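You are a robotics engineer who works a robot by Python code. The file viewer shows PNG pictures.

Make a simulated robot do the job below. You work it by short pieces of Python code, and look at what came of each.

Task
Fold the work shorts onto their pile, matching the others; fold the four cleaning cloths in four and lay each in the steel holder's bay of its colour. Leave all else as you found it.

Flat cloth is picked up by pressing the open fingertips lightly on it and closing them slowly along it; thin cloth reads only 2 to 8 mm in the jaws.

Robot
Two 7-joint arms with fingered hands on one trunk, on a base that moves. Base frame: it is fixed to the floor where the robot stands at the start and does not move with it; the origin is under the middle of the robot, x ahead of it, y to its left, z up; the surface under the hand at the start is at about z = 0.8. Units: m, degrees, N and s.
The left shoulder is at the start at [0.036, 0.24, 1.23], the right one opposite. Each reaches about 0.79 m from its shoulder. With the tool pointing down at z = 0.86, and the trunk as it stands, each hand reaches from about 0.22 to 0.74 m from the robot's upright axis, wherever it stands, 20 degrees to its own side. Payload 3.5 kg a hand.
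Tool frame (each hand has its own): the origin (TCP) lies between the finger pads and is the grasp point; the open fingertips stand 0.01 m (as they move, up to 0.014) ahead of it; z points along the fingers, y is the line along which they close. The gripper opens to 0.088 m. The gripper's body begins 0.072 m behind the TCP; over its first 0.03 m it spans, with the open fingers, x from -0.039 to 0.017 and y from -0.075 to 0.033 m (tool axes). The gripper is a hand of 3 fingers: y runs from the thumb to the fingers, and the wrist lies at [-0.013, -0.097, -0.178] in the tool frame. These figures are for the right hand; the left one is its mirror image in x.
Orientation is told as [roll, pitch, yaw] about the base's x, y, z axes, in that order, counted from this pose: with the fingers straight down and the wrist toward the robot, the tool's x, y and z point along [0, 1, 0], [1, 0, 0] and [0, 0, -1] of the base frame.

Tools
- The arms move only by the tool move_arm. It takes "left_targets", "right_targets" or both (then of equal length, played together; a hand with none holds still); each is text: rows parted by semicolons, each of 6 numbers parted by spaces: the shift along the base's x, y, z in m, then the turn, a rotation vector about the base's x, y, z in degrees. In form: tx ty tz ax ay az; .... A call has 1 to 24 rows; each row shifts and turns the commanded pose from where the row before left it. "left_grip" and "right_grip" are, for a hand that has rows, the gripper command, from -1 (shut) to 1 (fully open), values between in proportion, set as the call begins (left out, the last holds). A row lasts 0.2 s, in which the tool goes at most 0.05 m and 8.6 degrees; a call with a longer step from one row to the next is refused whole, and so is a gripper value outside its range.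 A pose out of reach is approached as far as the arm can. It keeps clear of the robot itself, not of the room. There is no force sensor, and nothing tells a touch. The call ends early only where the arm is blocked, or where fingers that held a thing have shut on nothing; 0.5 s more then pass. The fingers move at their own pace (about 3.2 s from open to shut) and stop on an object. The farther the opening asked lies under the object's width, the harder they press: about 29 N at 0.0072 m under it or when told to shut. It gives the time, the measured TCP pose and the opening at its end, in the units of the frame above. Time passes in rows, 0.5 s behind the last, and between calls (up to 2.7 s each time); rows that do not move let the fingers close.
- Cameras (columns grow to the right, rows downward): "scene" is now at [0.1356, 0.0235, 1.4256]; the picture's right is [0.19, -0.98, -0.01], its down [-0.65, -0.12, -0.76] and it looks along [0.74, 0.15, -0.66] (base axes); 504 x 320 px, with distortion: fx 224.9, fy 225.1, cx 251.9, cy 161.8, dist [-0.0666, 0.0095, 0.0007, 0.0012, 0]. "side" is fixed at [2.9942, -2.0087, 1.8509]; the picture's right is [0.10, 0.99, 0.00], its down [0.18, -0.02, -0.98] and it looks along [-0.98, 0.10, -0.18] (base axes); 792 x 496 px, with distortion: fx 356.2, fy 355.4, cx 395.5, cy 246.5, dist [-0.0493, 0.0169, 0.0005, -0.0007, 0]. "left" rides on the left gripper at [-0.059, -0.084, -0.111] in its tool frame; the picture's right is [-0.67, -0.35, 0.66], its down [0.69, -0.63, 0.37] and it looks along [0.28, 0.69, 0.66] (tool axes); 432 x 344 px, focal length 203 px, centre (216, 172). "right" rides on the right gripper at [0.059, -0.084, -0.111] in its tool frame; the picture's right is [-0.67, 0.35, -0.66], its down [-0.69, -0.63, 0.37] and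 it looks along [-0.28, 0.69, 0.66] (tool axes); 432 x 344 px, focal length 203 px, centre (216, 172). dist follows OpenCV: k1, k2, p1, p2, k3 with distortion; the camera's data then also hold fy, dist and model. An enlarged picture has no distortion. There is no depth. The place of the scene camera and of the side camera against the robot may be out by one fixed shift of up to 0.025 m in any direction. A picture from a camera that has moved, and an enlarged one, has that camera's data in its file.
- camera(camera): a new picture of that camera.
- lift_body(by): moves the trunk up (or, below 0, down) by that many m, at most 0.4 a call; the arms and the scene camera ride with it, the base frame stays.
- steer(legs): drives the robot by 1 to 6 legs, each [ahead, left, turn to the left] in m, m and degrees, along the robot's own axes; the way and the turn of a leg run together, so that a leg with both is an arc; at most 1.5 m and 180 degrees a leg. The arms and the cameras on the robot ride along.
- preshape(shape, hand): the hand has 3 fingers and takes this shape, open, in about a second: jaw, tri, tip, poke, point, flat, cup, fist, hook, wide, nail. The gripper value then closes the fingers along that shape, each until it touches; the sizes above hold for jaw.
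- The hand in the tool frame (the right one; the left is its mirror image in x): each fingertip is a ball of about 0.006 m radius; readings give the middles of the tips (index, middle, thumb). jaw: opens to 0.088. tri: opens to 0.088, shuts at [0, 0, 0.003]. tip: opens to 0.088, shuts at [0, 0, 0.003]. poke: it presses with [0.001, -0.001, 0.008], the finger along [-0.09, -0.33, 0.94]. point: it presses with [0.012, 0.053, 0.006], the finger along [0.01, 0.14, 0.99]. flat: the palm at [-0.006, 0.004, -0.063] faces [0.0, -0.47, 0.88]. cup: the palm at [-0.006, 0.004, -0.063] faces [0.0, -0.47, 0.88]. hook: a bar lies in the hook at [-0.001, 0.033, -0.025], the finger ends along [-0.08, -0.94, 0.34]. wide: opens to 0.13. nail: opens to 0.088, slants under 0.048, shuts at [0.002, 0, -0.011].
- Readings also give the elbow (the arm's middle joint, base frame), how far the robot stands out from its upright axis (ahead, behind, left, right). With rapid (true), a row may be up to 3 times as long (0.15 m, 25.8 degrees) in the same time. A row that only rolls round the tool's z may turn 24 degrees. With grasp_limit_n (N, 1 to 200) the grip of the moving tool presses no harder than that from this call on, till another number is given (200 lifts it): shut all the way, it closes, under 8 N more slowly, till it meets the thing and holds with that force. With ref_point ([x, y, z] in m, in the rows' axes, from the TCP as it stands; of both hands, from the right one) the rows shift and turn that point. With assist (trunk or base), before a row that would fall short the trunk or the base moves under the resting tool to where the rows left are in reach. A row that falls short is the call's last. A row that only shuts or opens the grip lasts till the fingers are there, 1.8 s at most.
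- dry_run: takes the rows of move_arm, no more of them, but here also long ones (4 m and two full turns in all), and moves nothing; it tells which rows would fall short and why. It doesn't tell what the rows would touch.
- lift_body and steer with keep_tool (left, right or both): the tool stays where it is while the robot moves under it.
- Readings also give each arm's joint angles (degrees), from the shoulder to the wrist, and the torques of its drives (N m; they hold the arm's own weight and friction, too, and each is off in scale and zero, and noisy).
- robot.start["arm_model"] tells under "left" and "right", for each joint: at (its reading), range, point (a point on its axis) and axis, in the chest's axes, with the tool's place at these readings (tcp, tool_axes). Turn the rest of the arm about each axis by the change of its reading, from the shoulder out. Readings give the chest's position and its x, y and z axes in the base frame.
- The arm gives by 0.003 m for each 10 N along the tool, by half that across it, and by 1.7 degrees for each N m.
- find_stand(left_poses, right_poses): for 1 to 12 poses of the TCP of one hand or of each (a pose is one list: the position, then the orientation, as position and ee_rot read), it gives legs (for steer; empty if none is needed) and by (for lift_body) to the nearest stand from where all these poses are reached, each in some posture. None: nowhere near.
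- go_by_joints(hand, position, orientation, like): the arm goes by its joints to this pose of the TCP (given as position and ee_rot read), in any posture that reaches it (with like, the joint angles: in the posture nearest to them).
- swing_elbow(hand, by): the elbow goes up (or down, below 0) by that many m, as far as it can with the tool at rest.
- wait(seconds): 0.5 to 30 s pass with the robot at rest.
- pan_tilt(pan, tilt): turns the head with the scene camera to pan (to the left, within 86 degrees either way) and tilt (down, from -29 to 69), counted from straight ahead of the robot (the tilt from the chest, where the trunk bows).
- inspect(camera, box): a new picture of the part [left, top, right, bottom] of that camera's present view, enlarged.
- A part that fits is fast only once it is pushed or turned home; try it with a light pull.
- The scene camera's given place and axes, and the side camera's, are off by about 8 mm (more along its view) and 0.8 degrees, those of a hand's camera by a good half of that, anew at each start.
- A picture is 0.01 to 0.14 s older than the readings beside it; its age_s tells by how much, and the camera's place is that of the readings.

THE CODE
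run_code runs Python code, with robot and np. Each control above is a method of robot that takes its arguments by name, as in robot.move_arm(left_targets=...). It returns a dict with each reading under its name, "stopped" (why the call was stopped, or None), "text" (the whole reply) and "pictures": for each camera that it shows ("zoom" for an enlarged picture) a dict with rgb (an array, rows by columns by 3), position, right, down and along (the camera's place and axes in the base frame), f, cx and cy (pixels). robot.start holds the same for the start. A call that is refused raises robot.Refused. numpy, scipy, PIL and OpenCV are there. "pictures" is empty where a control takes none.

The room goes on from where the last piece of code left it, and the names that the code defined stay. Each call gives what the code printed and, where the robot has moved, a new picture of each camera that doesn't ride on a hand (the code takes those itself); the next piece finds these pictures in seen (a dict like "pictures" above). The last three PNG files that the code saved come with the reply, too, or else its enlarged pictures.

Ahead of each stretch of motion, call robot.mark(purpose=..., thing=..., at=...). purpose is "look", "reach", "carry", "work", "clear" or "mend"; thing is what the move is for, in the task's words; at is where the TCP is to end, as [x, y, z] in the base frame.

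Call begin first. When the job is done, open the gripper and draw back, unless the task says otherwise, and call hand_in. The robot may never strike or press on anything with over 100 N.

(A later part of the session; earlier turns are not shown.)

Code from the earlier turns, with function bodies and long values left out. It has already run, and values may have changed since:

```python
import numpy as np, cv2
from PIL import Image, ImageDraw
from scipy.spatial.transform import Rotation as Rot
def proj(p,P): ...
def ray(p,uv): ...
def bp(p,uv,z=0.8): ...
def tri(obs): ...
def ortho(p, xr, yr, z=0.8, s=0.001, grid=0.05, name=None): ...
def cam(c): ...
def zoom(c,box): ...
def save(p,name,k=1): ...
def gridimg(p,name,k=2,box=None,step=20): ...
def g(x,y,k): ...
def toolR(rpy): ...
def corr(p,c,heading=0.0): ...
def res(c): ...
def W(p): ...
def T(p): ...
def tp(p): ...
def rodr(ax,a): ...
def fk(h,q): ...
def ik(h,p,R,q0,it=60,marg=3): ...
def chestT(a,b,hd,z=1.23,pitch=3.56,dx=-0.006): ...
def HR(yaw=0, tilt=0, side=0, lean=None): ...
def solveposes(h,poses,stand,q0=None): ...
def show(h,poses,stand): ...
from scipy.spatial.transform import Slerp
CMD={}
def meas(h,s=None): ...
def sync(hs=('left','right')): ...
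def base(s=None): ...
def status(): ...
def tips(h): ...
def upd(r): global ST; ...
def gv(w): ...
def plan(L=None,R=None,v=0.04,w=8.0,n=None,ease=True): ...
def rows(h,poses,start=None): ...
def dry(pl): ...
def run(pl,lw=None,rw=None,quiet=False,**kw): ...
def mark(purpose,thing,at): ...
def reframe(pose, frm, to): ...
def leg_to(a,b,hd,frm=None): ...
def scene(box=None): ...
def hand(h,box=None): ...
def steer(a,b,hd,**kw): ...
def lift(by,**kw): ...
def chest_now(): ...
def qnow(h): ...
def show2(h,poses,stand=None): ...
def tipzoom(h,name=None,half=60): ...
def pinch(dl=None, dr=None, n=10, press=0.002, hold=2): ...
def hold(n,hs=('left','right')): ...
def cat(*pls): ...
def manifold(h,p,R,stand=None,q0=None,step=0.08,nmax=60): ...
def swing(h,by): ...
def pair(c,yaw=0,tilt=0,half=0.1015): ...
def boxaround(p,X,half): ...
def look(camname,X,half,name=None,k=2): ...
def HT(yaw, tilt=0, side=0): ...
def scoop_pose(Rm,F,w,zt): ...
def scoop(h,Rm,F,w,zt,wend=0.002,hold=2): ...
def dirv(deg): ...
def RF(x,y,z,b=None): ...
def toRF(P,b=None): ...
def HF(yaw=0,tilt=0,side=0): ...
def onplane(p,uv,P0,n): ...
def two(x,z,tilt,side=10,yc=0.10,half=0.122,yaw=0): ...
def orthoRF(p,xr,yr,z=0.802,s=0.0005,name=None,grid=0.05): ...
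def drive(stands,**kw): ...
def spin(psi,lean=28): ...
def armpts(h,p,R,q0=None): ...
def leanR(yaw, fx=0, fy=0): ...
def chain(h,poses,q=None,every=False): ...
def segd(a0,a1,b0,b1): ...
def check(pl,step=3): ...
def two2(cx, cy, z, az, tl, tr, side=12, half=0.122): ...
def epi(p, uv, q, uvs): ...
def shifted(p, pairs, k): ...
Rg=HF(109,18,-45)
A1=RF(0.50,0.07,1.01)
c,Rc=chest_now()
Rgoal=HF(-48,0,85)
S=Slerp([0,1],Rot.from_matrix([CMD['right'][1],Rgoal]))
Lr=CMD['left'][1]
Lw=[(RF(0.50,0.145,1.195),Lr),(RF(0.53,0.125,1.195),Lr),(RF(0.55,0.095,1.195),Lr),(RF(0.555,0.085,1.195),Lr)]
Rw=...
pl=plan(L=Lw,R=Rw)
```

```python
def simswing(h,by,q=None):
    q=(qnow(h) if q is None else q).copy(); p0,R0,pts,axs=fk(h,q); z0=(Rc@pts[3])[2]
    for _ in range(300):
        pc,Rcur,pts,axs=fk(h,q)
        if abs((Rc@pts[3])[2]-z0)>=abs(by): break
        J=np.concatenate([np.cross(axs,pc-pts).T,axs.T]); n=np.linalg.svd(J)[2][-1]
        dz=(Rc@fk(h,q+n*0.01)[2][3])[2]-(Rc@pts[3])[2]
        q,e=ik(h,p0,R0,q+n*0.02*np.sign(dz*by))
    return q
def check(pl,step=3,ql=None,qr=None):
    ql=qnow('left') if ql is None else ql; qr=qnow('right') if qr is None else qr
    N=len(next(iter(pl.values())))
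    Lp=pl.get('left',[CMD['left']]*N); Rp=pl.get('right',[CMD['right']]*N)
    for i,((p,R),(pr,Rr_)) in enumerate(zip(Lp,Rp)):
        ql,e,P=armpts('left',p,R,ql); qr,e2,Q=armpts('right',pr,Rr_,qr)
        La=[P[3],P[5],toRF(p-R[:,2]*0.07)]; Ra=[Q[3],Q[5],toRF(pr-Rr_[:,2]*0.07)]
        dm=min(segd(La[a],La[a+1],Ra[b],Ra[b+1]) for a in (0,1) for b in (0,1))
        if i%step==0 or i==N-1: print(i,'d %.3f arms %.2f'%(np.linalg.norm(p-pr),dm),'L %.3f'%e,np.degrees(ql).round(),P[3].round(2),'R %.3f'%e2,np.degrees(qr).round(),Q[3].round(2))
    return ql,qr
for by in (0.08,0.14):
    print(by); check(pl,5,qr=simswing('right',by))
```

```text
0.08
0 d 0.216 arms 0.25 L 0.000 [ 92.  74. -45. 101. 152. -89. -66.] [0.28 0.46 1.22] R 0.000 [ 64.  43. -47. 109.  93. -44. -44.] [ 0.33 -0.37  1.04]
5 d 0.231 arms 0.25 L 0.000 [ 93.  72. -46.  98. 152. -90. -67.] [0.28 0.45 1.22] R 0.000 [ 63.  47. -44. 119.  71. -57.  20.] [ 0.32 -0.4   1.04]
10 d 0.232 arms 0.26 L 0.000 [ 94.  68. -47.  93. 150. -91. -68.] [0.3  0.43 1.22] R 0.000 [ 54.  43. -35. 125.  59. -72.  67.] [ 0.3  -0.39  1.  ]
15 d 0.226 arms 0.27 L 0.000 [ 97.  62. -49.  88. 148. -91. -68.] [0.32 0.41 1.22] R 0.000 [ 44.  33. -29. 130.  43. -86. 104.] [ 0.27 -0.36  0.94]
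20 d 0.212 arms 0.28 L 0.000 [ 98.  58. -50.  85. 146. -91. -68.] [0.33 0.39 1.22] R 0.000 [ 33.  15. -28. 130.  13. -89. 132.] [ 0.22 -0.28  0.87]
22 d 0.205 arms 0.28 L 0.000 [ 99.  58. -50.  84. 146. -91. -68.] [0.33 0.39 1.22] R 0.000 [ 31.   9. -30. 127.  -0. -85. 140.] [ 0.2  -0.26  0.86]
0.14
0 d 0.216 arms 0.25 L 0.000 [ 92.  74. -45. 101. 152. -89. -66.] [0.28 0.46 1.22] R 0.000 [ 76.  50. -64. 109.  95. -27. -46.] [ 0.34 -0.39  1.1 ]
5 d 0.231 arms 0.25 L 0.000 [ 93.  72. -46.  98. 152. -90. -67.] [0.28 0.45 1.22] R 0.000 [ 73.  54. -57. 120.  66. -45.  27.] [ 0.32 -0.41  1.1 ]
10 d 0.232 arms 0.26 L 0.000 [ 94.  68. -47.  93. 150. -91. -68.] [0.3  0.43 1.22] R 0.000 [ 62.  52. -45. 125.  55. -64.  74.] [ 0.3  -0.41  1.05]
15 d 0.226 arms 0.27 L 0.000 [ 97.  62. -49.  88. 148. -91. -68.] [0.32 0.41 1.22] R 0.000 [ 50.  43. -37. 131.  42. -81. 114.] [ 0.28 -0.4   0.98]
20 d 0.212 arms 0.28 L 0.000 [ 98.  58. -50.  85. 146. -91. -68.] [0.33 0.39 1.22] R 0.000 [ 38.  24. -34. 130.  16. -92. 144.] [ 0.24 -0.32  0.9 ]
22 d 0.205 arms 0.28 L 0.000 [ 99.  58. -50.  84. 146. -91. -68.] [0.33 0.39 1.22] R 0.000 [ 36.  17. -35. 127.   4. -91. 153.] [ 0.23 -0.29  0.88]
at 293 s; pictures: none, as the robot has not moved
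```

```python
Lw=[(RF(0.505,0.145,1.205),Lr),(RF(0.545,0.125,1.23),Lr),(RF(0.575,0.09,1.255),Lr),(RF(0.585,0.075,1.26),Lr)]
Rw=[(RF(0.50,0.005,1.025),HF(72,24,-18)),(RF(0.52,-0.025,1.06),HF(24,24,22)),(RF(0.54,-0.048,1.09),HF(-18,12,56)),(RF(0.556,-0.043,1.097),HF(-42,0,74))]
pl=plan(L=Lw,R=Rw); r=dry(pl); _=check(pl,4)
```

```text
23 rows; dry: every row is in reach
left fingertips at the last pose, as now bent (base frame): [[0.791, 0.487, 1.256], [0.8, 0.478, 1.264], [0.797, 0.486, 1.261]]
right fingertips at the last pose, as now bent (base frame): [[0.789, 0.357, 1.102], [0.787, 0.354, 1.088], [0.76, 0.377, 1.097]]
0 d 0.215 arms 0.25 L 0.000 [ 92.  74. -45. 101. 152. -89. -66.] [0.28 0.45 1.22] R 0.000 [ 52.  25. -26. 108.  91. -71. -43.] [ 0.3  -0.31  0.95]
4 d 0.227 arms 0.25 L 0.000 [ 94.  72. -46.  97. 153. -92. -67.] [0.28 0.45 1.22] R 0.000 [ 53.  29. -25. 116.  79. -77.   1.] [ 0.3  -0.33  0.96]
8 d 0.229 arms 0.25 L 0.000 [ 97.  68. -47.  91. 153. -94. -67.] [0.3  0.43 1.23] R 0.000 [ 52.  28. -21. 119.  71. -84.  36.] [ 0.3  -0.33  0.96]
12 d 0.228 arms 0.26 L 0.000 [101.  62. -49.  82. 153. -98. -67.] [0.32 0.4  1.24] R 0.000 [ 52.  26. -17. 121.  66. -95.  70.] [ 0.3  -0.32  0.96]
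16 d 0.223 arms 0.27 L 0.000 [ 106.   56.  -51.   73.  153. -101.  -67.] [0.33 0.37 1.25] R 0.000 [  47.   18.  -13.  125.   52. -100.   96.] [ 0.28 -0.29  0.93]
20 d 0.211 arms 0.28 L 0.000 [ 109.   51.  -52.   65.  152. -102.  -68.] [0.34 0.34 1.26] R 0.000 [  43.    6.  -13.  126.   30. -100.  118.] [ 0.26 -0.24  0.9 ]
22 d 0.203 arms 0.27 L 0.000 [ 110.   49.  -52.   63.  152. -102.  -68.] [0.35 0.34 1.26] R 0.000 [ 42.   2. -15. 125.  18. -96. 126.] [ 0.25 -0.21  0.89]
at 293 s; pictures: scene, side
```

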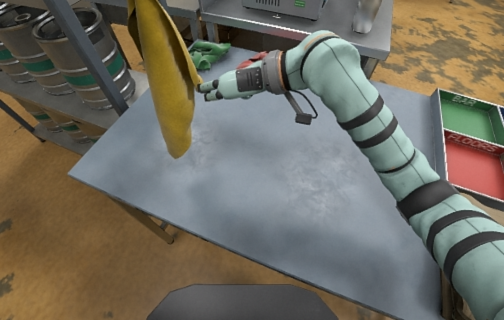

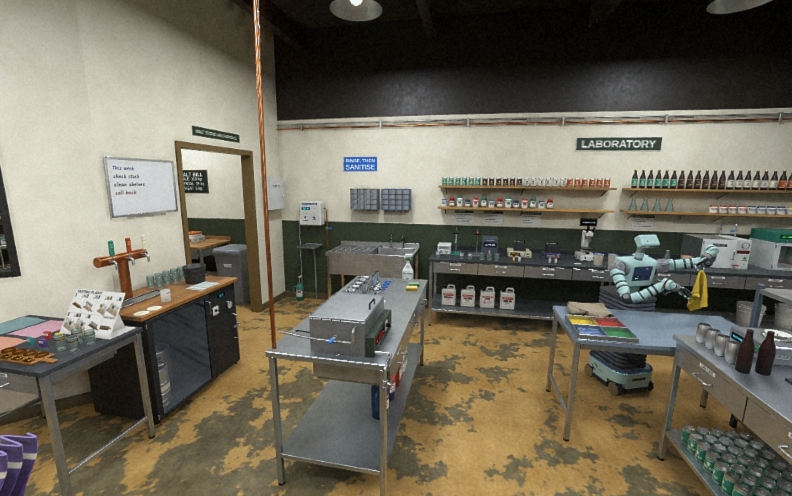

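```python
ql,qr=check(pl,11,qr=simswing('right',0.10))
mark('reach','yellow cloth',RF(0.59,-0.005,1.095))
swing('right',0.10)
run(pl,rw=0.032)
A2=RF(0.588,-0.008,1.095)
rb=look('right',A2,70,'r.png',2)
sa=look('side',A2,14,'z2.png',1.5)
za=look('scene',A2,28,'z.png',2)
```

```text
0 d 0.215 arms 0.25 L 0.000 [ 92.  74. -45. 101. 152. -89. -66.] [0.28 0.45 1.22] R 0.000 [ 68.  45. -52. 109.  94. -39. -44.] [ 0.33 -0.38  1.06]
11 d 0.228 arms 0.26 L 0.000 [100.  64. -49.  84. 153. -97. -67.] [0.31 0.41 1.23] R 0.000 [ 64.  49. -39. 121.  64. -69.  74.] [ 0.31 -0.4   1.05]
22 d 0.203 arms 0.27 L 0.000 [ 110.   49.  -52.   63.  152. -102.  -68.] [0.35 0.34 1.26] R 0.000 [  51.   25.  -29.  125.   28. -100.  153.] [ 0.3  -0.31  0.95]
t 294.3 base [ 0.097  0.41  22.1  ] chest z 1.1387 stopped None
  left [0.4949 0.7298 1.1951] off [-1.3  1.2  0.1] 0.2deg w 0.0 elbow [0.178 0.936 1.219] q [92.1, 74.0, -44.8, 101.5, 152.5, -89.1, -66.3]
  right [0.5446 0.6468 1.0048] off [-1.2  0.6  0.8] 0.1deg w 0.0235 elbow [0.541 0.189 1.047] q [66.7, 43.5, -50.1, 107.8, 96.1, -41.3, -49.9]
t 299.7 base [ 0.097  0.41  22.1  ] chest z 1.1383 stopped None
  left [0.6098 0.7001 1.2606] off [-0.7  0.6  0.6] 0.2deg w 0.0 elbow [0.286 0.852 1.263] q [110.2, 50.1, -52.9, 63.9, 152.8, -101.8, -68.0]
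  right [0.6272 0.5797 1.0971] off [-0.9  0.5  0.1] 0.3deg w 0.0309 elbow [0.479 0.24  0.938] q [49.6, 22.0, -26.9, 126.0, 27.9, -101.5, 150.7]
at 302 s; pictures: scene, side, r.png, z2.png, z.png
```

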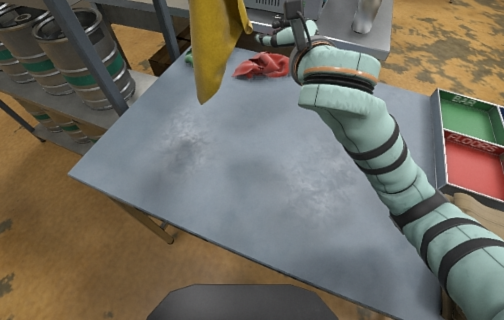

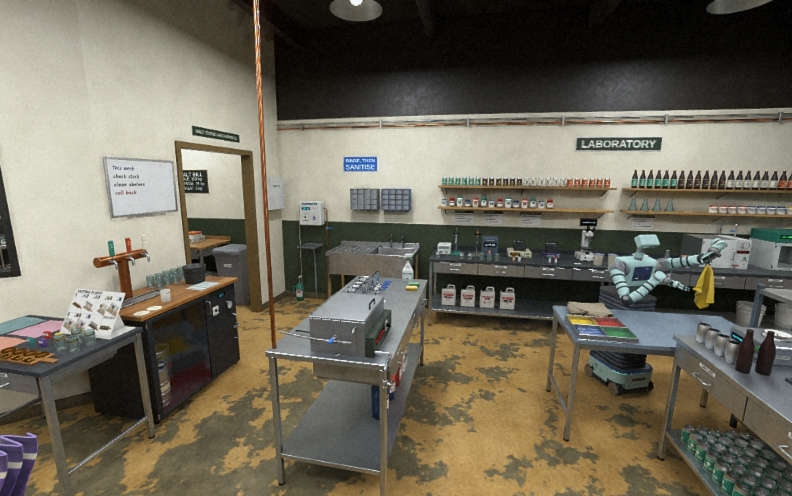

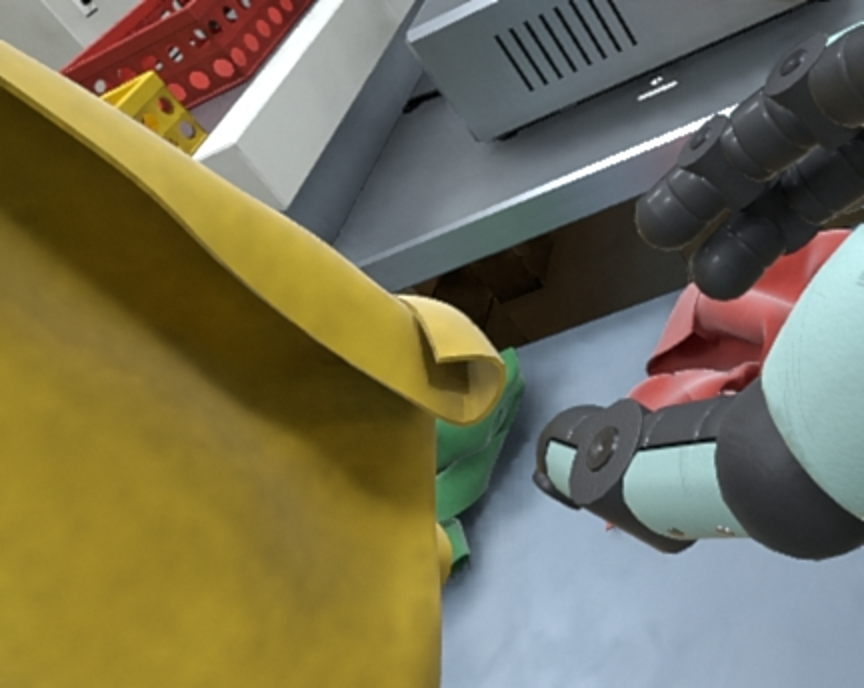

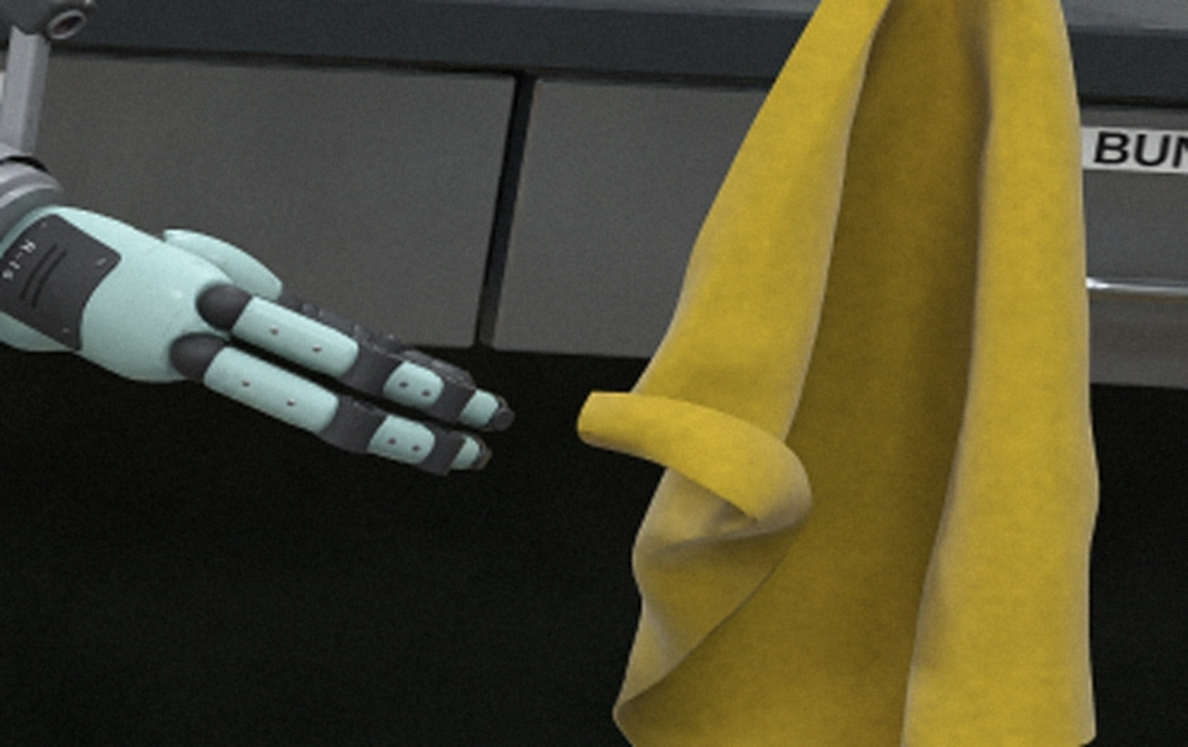

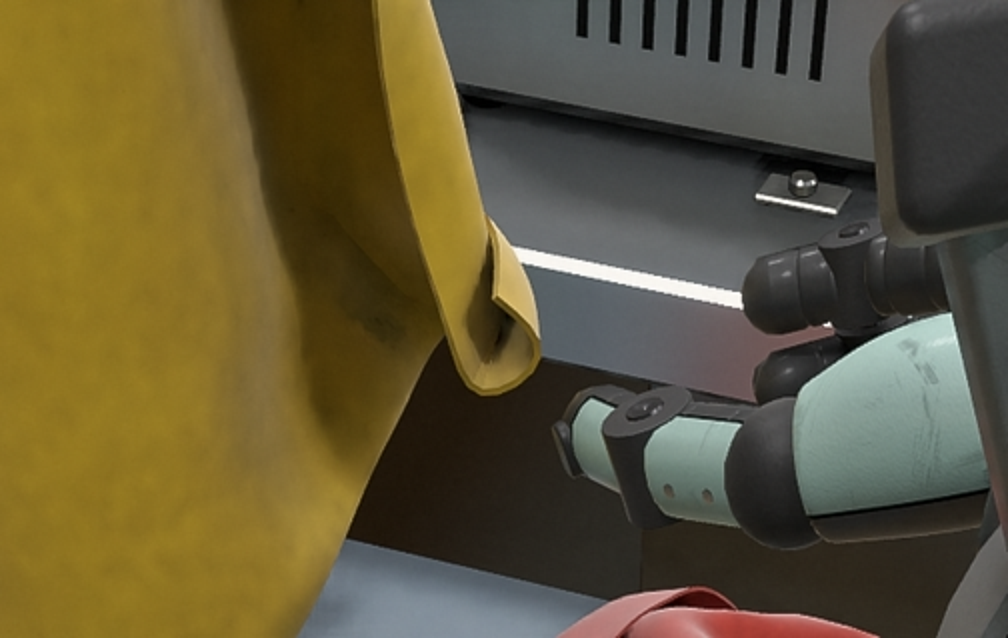

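```python
tr=tips('right'); print([toRF(t).round(4) for t in tr], toRF(meas('right')[0]).round(4))
for nm,p,k in (('side',sa,1.5),('right',rb,2),('scene',za,2)): print(nm,[((proj(p,t)+.5)*k).round() for t in tr])
os_=shifted(sa,[(tr[0],(492,409)),(tr[1],(470,449))],1.5)
or_=shifted(rb,[(tr[0],(670,214)),(tr[1],(722,267)),(tr[2],(578,443))],2)
oz_=shifted(za,[(tr[0],(782,293)),(tr[1],(788,377)),(tr[2],(602,425))],2); print(os_,or_,oz_)
for n,a,b,c_ in [('A',(591,392),(437,360),(494,300)),('loop',(579,430),(500,385),(539,358))]:
    X,e=tri([(sa,g(*a,1.5)-os_),(rb,g(*b,2)-or_),(za,g(*c_,2)-oz_)]); print(n,toRF(X).round(4),e)
X,e=tri([(rb,g(465,420,2)-or_),(za,g(485,392,2)-oz_)]); print('bottom',toRF(X).round(4),e)
X,e=tri([(rb,g(400,296,2)-or_),(za,g(488,218,2)-oz_)]); print('top far',toRF(X).round(4),e)
```

```text
[array([ 0.5753, -0.0538,  1.1006]), array([ 0.5724, -0.0564,  1.0876]), array([ 0.5394, -0.0245,  1.0961])] [ 0.5554 -0.0422  1.0971]
side [array([442., 363.]), array([419., 401.]), array([403., 338.])]
right [array([657., 217.]), array([710., 271.]), array([565., 473.])]
scene [array([792., 297.]), array([800., 388.]), array([615., 444.])]
[33.8744 31.4257] [ 6.314  -6.1353] [-5.8504 -5.8177]
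A [ 0.5691 -0.0087  1.1021] [array([ 1.8, -0.1]), array([-0.7,  5.2]), array([ 4.2, -3.5])]
loop [ 0.5714 -0.0145  1.091 ] [array([ 0.7, -0.6]), array([1.6, 0.5]), array([-0.5, -0.7])]
bottom [ 0.5759 -0.0051  1.0846] [array([4. , 2.6]), array([-2. , -5.3])]
top far [ 0.5892 -0.0061  1.1051] [array([2.1, 2.4]), array([-0.5, -4.1])]
at 302 s; pictures: none, as the robot has not moved
```

```python
c,Rc=chest_now()
Rg=HF(-55,0,76)
pl=plan(R=[(RF(0.556,-0.016,1.096),HF(-51,0,75)),(RF(0.585,-0.0085,1.095),Rg)],v=0.02)
_=check(pl,9)
run(pl,rw=0.038)
rb=look('right',A2,55,'r.png',2)
sa=look('side',A2,11,'z2.png',1.5)
za=look('scene',A2,22,'z.png',2)
```

```text
0 d 0.197 arms 0.26 L 0.000 [ 110.   50.  -53.   64.  152. -102.  -68.] [0.34 0.34 1.26] R 0.000 [  50.   18.  -29.  124.   23. -105.  154.] [ 0.29 -0.28  0.93]
3 d 0.185 arms 0.24 L 0.000 [ 110.   50.  -53.   64.  152. -102.  -68.] [0.34 0.34 1.26] R 0.000 [  55.   11.  -33.  113.   11. -108.  161.] [ 0.31 -0.24  0.94]
t 303.7 base [ 0.097  0.41  22.1  ] chest z 1.138 stopped None
  left [0.6097 0.7006 1.2604] off [-0.9  1.1  0.4] 0.2deg w 0.0 elbow [0.286 0.852 1.263] q [110.2, 50.1, -52.9, 63.9, 152.7, -101.8, -68.0]
  right [0.6405 0.6227 1.0956] off [-1.5  0.6  0.6] 0.3deg w 0.037 elbow [0.454 0.316 0.934] q [53.2, 7.5, -30.5, 113.3, 8.6, -106.7, 156.3]
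at 306 s; pictures: scene, side, r.png, z2.png, z.png
```

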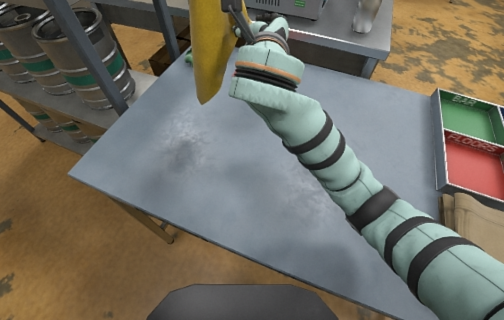

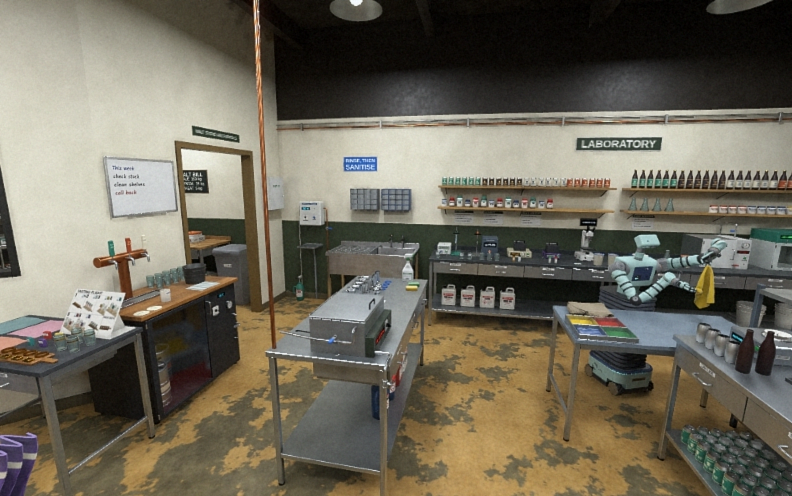

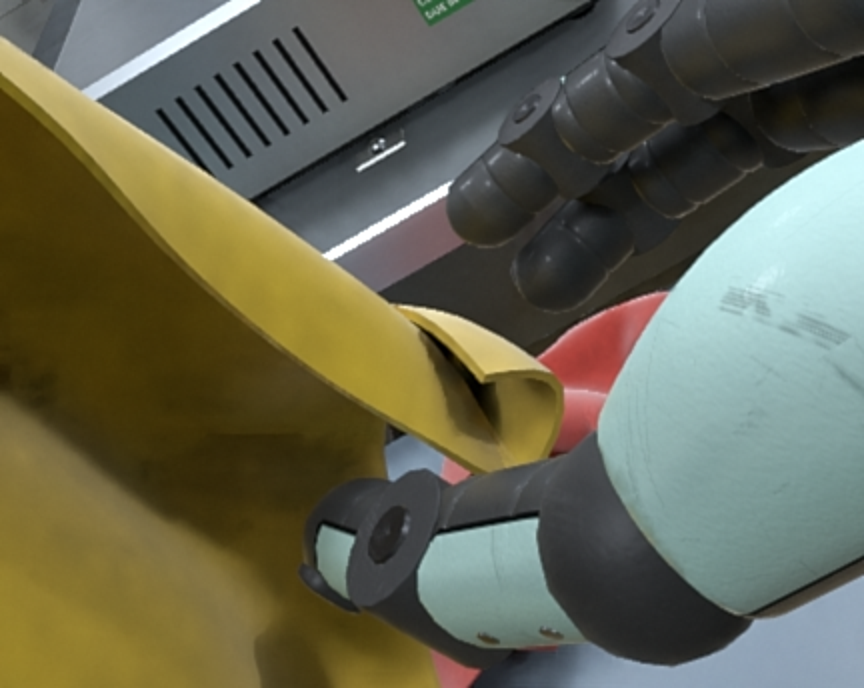

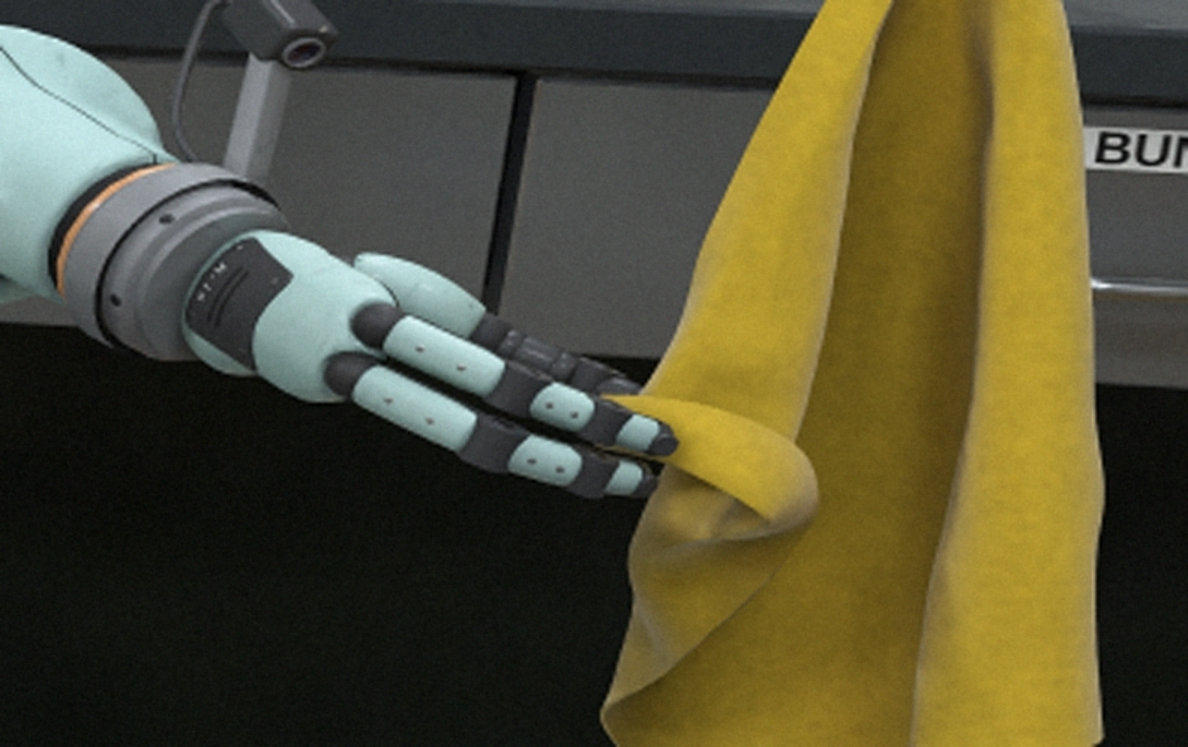

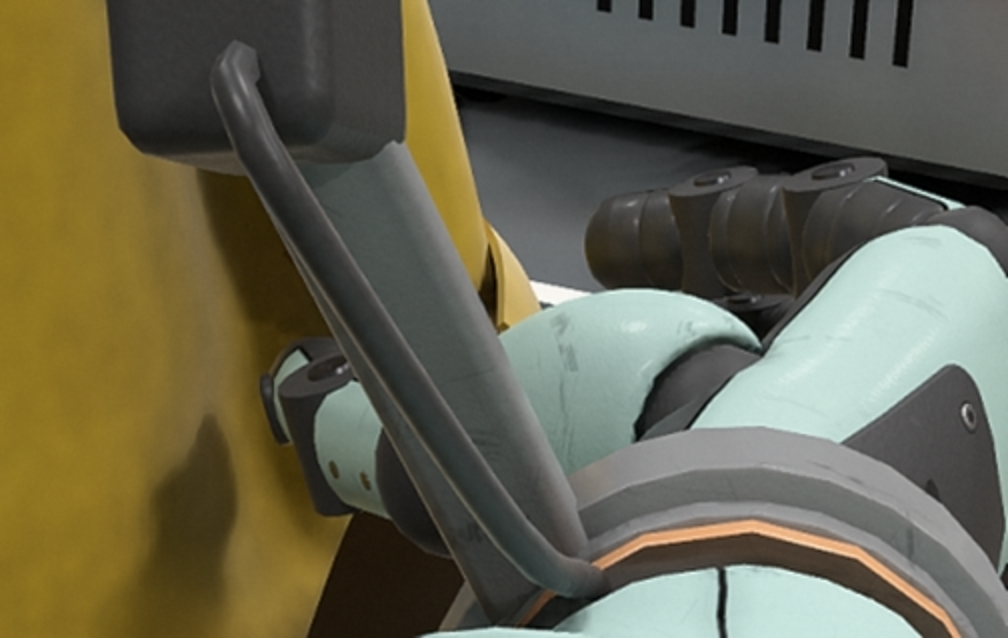

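```python
p,R=CMD['right']; p2=RF(0.587,-0.007,1.096)
run({'right':[(p2,R)]*9},rw=0)
rb=look('right',A2,55,'r.png',2)
sa=look('side',A2,11,'z2.png',1.5)
```

```text
t 307.9 base [ 0.097  0.41  22.1  ] chest z 1.138 stopped None
  left [0.6096 0.7006 1.2603] off [-0.9  1.2  0.3] 0.2deg w 0.0 elbow [0.286 0.852 1.263] q [110.2, 50.1, -52.9, 63.9, 152.7, -101.8, -68.0]
  right [0.6423 0.6251 1.0964] off [-1.   0.9  0.4] 0.3deg w 0.0 elbow [0.455 0.317 0.935] q [53.7, 7.5, -30.4, 112.7, 8.6, -106.3, 156.3]
at 308 s; pictures: scene, side, r.png, z2.png
```

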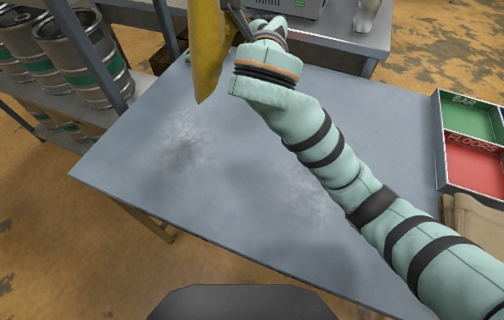

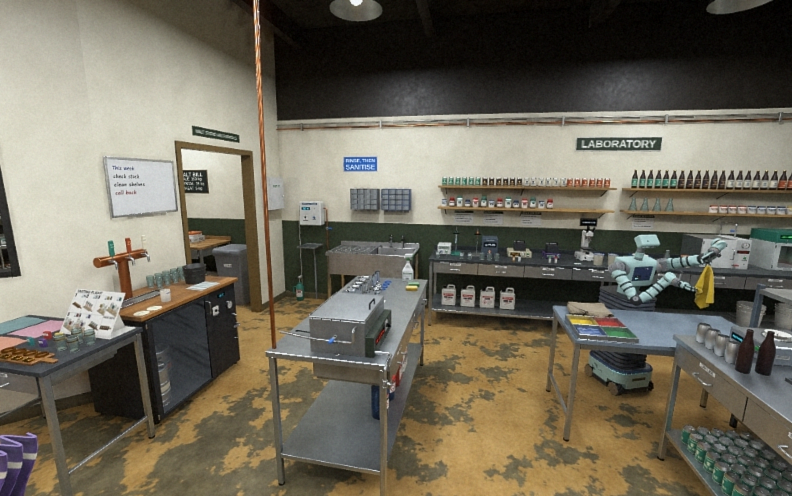

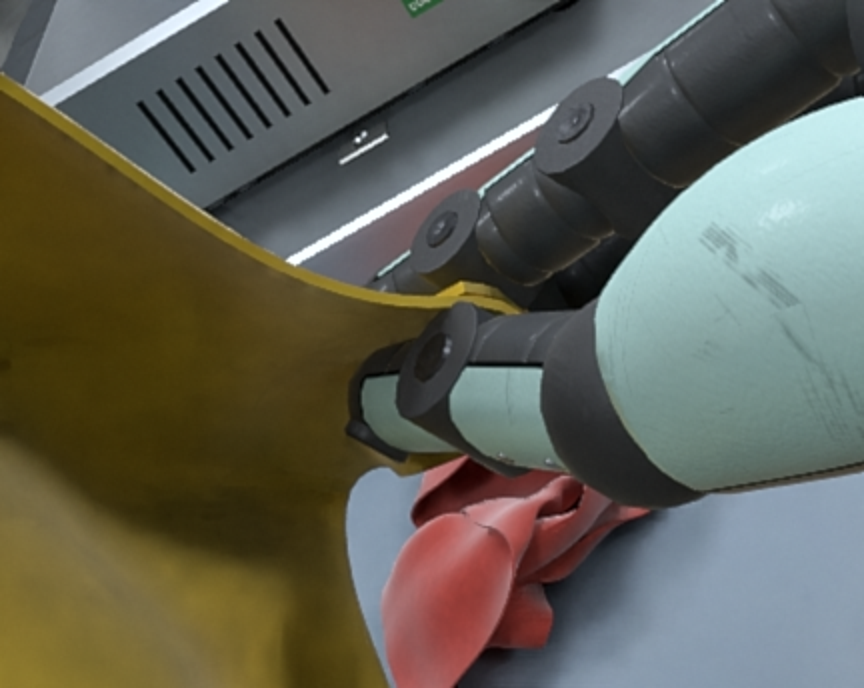

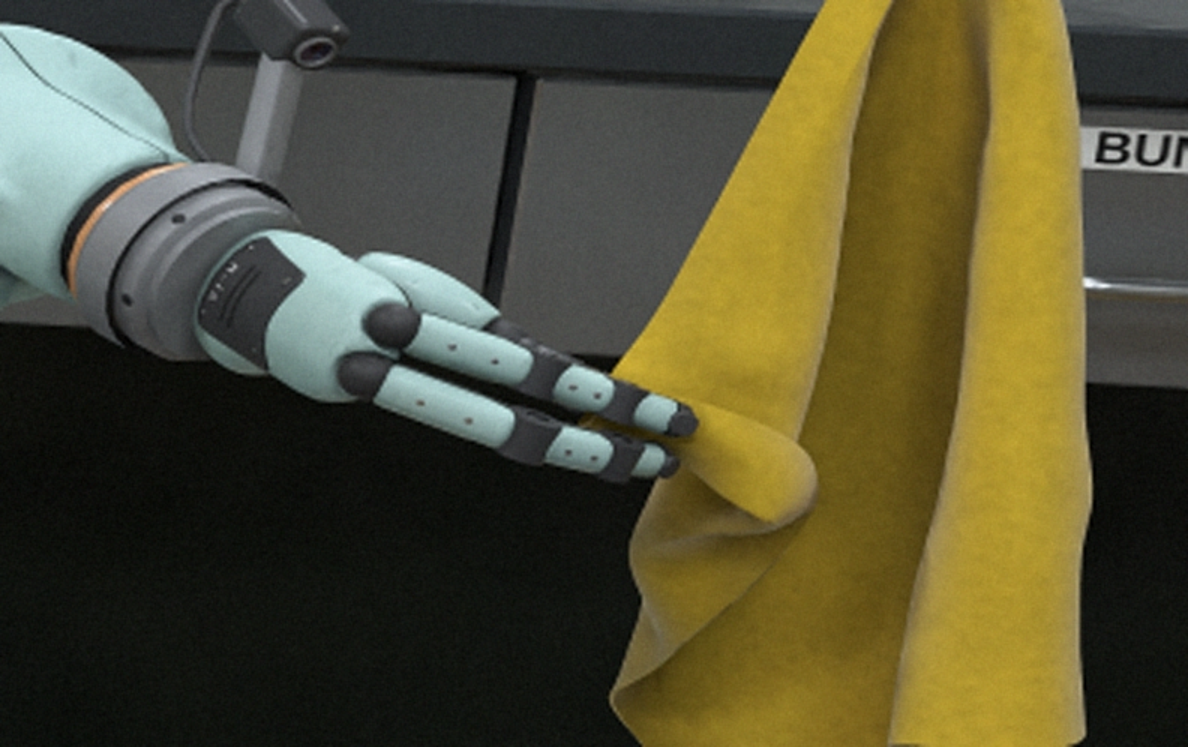

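```python
az=138; f=dirv(az-90)[:2] if False else np.array([np.cos(np.radians(az-90)),np.sin(np.radians(az-90))]); c0=np.array([0.485,0.02]); HALF=0.111
def tw(s,z,tl,tr,side=12): return two2(*(c0+f*s),z,az,tl,tr,side,HALF)
Ls,Rs=tw(0,1.12,15,15,15)
Lw=[(RF(0.50,0.10,1.21),HF(-133,-15,30)),Ls]; Rw=[(RF(0.585,-0.035,1.11),HF(-8,10,46)),Rs]
pl=plan(L=Lw,R=Rw); r=dry(pl); ql,qr=check(pl,4)
seq=[(-0.005,1.06,12,12),(0.015,1.025,8,10),(0.065,0.98,8,10),(0.135,0.925,8,12),(0.085,0.895,15,18),(0.04,0.85,20,22),(0.005,0.821,22,22)]
ps=[tw(*x) for x in seq]
_=chain('left',Lw+[p[0] for p in ps]); _=chain('right',Rw+[p[1] for p in ps])
```

```text
15 rows; dry: every row is in reach
left fingertips at the last pose, as now bent (base frame): [[0.606, 0.493, 1.117], [0.617, 0.483, 1.119], [0.613, 0.491, 1.12]]
right fingertips at the last pose, as now bent (base frame): [[0.781, 0.36, 1.119], [0.793, 0.351, 1.116], [0.781, 0.35, 1.116]]
0 d 0.182 arms 0.24 L 0.000 [ 110.   51.  -53.   66.  153. -102.  -67.] [0.34 0.34 1.26] R 0.000 [  54.   10.  -30.  113.   12. -104.  153.] [ 0.3  -0.23  0.94]
4 d 0.183 arms 0.24 L 0.000 [ 108.   59.  -56.   83.  154. -100.  -56.] [0.32 0.38 1.26] R 0.000 [ 60.  27. -24. 114.  47. -96. 125.] [ 0.33 -0.31  0.99]
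8 d 0.196 arms 0.25 L 0.000 [107.  65. -58.  96. 156. -99. -47.] [0.31 0.41 1.26] R 0.000 [ 65.  37. -22. 106.  74. -86.  88.] [ 0.34 -0.35  1.04]
12 d 0.214 arms 0.26 L 0.000 [105.  67. -61. 109. 154. -95. -39.] [0.3  0.41 1.25] R 0.000 [ 71.  39. -21.  95.  98. -87.  49.] [ 0.35 -0.36  1.07]
14 d 0.222 arms 0.26 L 0.000 [105.  66. -63. 113. 153. -93. -35.] [0.3  0.41 1.25] R 0.000 [ 74.  39. -22.  91. 106. -92.  38.] [ 0.35 -0.35  1.08]
   left [0.5  0.1  1.21] err 0.000/0.000 [ 107.   62.  -57.   90.  155. -100.  -52.] el [0.32 0.39 1.26] wr [0.47 0.19 1.39]
   left [0.403 0.094 1.12 ] err 0.000/0.000 [105.  66. -63. 113. 153. -93. -35.] el [0.3  0.41 1.25] wr [0.41 0.15 1.31]
   left [0.399 0.091 1.06 ] err 0.000/0.000 [ 97.  65. -65. 116. 147. -87. -38.] el [0.31 0.42 1.22] wr [0.42 0.15 1.25]
   left [0.413 0.105 1.025] err 0.000/0.000 [ 90.  66. -64. 114. 146. -86. -46.] el [0.31 0.43 1.19] wr [0.44 0.18 1.21]
   left [0.446 0.143 0.98 ] err 0.000/0.000 [ 83.  67. -65. 107. 144. -87. -56.] el [0.3  0.44 1.16] wr [0.47 0.21 1.17]
   left [0.493 0.195 0.925] err 0.000/0.000 [ 76.  65. -65.  94. 144. -90. -69.] el [0.3  0.45 1.13] wr [0.52 0.26 1.11]
   left [0.459 0.157 0.895] err 0.000/0.000 [ 75.  64. -68. 107. 127. -80. -59.] el [0.3  0.44 1.12] wr [0.47 0.21 1.09]
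   left [0.429 0.124 0.85 ] err 0.000/0.000 [ 73.  58. -73. 114. 109. -75. -47.] el [0.31 0.42 1.1 ] wr [0.43 0.16 1.05]
   left [0.406 0.098 0.821] err 0.000/0.000 [ 72.  53. -77. 116.  99. -73. -38.] el [0.32 0.4  1.08] wr [0.4  0.13 1.02]
   right [ 0.585 -0.035  1.11 ] err 0.000/0.000 [ 64.  33. -23. 110.  64. -93. 109.] el [ 0.34 -0.34  1.02] wr [ 0.45 -0.15  1.21]
   right [ 0.567 -0.054  1.12 ] err 0.000/0.000 [ 74.  39. -22.  91. 106. -92.  38.] el [ 0.35 -0.35  1.08] wr [ 0.52 -0.19  1.26]
   right [ 0.564 -0.058  1.06 ] err 0.000/0.000 [ 67.  38. -24.  95. 100. -91.  35.] el [ 0.34 -0.35  1.05] wr [ 0.51 -0.19  1.21]
   right [ 0.578 -0.043  1.025] err 0.000/0.000 [ 67.  34. -26.  90.  97. -89.  32.] el [ 0.34 -0.34  1.04] wr [ 0.53 -0.17  1.18]
   right [ 0.611 -0.006  0.98 ] err 0.000/0.000 [ 68.  25. -28.  77.  89. -83.  23.] el [ 0.35 -0.29  1.02] wr [ 0.56 -0.13  1.13]
   right [0.658 0.046 0.925] err 0.000/0.000 [ 73.  13. -28.  52.  82. -69.   4.] el [ 0.36 -0.22  1.03] wr [ 0.6  -0.08  1.07]
   right [0.624 0.009 0.895] err 0.000/0.000 [ 58.  20. -27.  72.  79. -64.   5.] el [ 0.32 -0.28  0.97] wr [ 0.56 -0.13  1.03]
   right [ 0.594 -0.025  0.85 ] err 0.000/0.000 [ 46.  23. -25.  81.  79. -58.  -2.] el [ 0.28 -0.31  0.93] wr [ 0.52 -0.17  0.97]
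   right [ 0.571 -0.051  0.821] err 0.000/0.000 [ 39.  25. -24.  85.  80. -56.  -6.] el [ 0.25 -0.33  0.91] wr [ 0.5  -0.2   0.94]
at 308 s; pictures: scene, side
```

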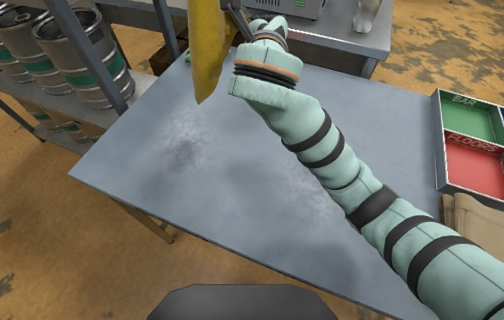

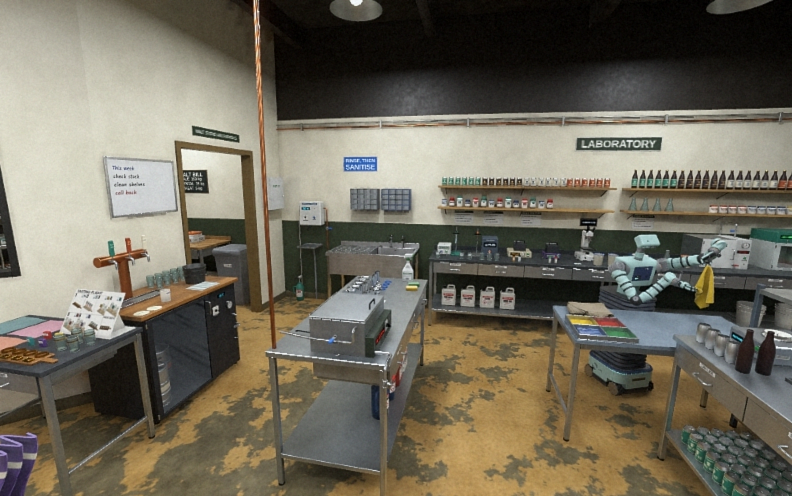

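```python
mark('work','yellow cloth',Rs[0])
run(pl)
zs=look('scene',RF(0.485,0.02,1.0),90,'z.png',2)
sa=look('side',RF(0.485,0.02,1.0),34,'z2.png',1.5)
r_=hand('right'); l=hand('left')
I=Image.new('RGB',(1728,688)); I.paste(Image.fromarray(l['rgb']).resize((864,688),Image.BICUBIC),(0,0)); I.paste(Image.fromarray(r_['rgb']).resize((864,688),Image.BICUBIC),(864,0)); I.save('m.png')
```

```text
t 311.7 base [ 0.097  0.41  22.1  ] chest z 1.1389 stopped None
  left [0.4337 0.6491 1.1202] off [-0.5  0.4  0.2] 0.2deg w 0.0 elbow [0.219 0.908 1.251] q [104.9, 66.5, -62.7, 113.6, 153.0, -92.8, -34.9]
  right [0.6409 0.5741 1.1211] off [-2.   1.   1.1] 0.4deg w 0.0 elbow [0.552 0.218 1.08 ] q [73.5, 38.8, -21.3, 92.0, 105.8, -92.8, 38.4]
at 314 s; pictures: scene, side, z.png, z2.png, m.png
```

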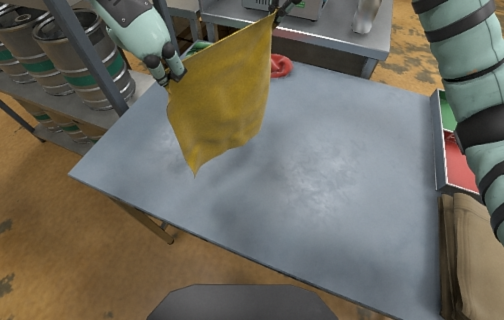

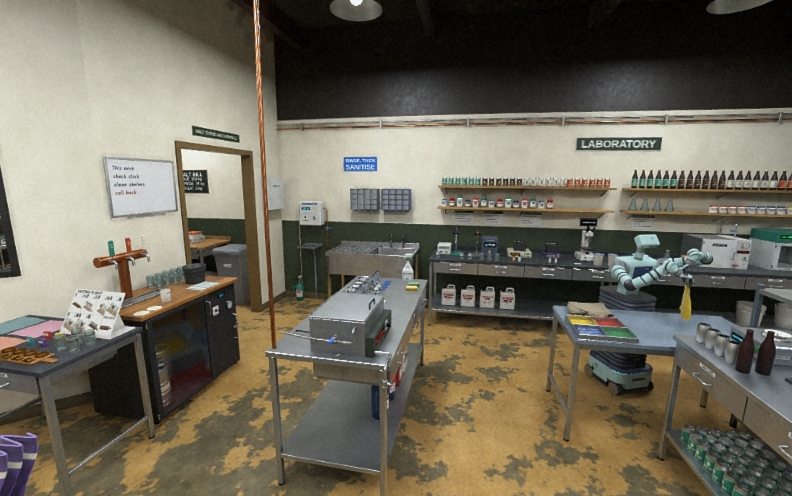

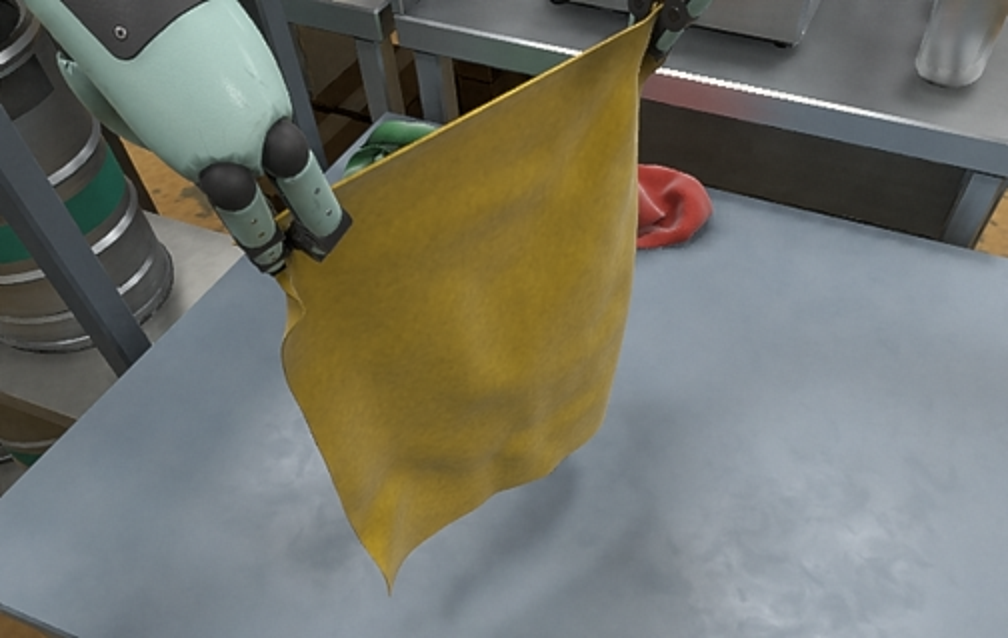

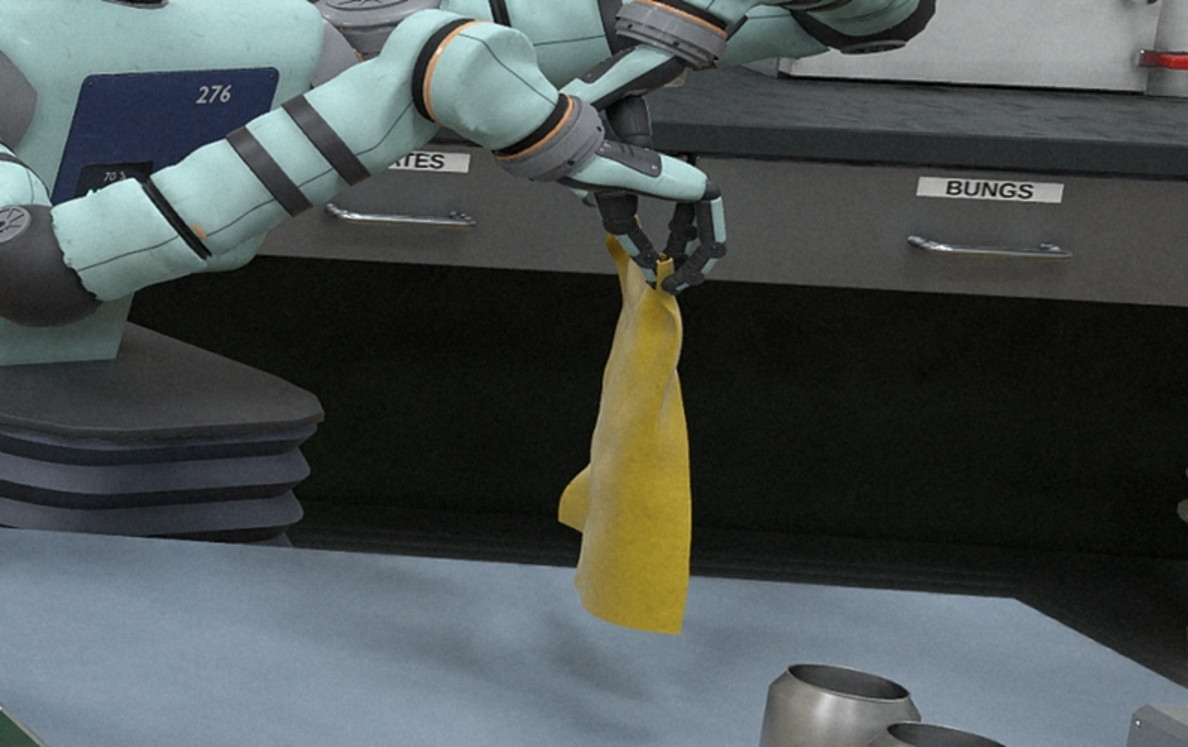

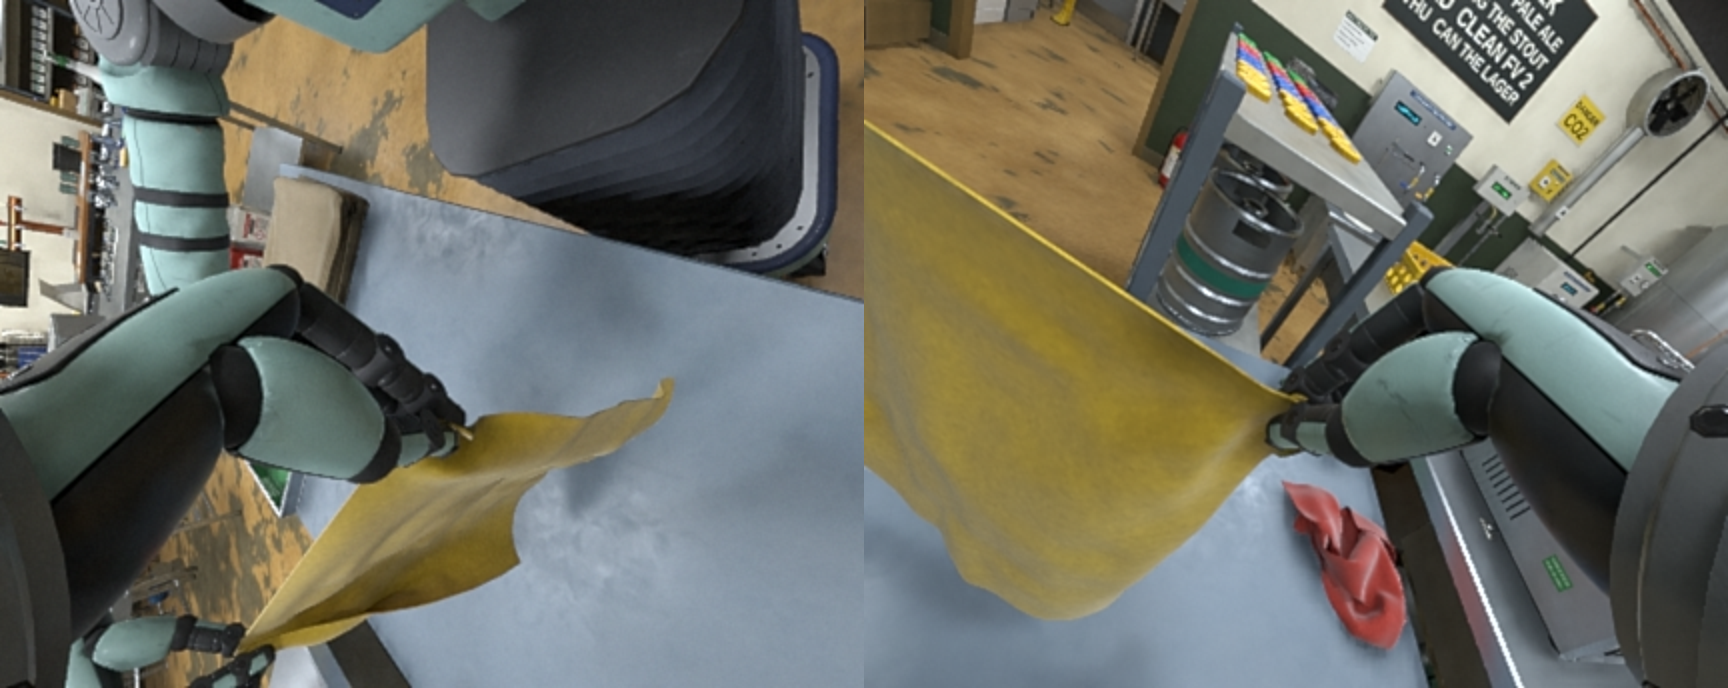

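```python
u=np.array([np.cos(np.radians(az)),np.sin(np.radians(az))])
def su(X): q=toRF(X); return np.array([(q[:2]-c0)@f,(q[:2]-c0)@u,q[2]]).round(3)
X,e=tri([(l,g(520,563,2)),(sa,g(681,633,1.5)-os_*14/34)]); print('D',su(X),e)
X,e=tri([(l,g(672,379,2)),(zs,g(390,596,2))]); print('C',su(X),e)
X,e=tri([(r_,g(1060-864,619,2)),(zs,g(598,432,2))]); print('bend',su(X),e)
print(su(meas('left')[0]),su(meas('right')[0]))
l2=hand('left',[200,170,350,300]); save(l2,'l.png',2)
```

```text
D [ 0.039 -0.116  0.865] [array([-0.5, -0.9]), array([2.3, 0.2])]
C [0.006 0.123 0.855] [array([ 0.6, -0.5]), array([ 0.6, -0.7])]
bend [ 0.007 -0.084  0.84 ] [array([-0.8,  2.2]), array([-1.5, -0.8])]
[0.    0.112 1.12 ] [ 0.    -0.109  1.121]
at 314 s; pictures: l.png
```

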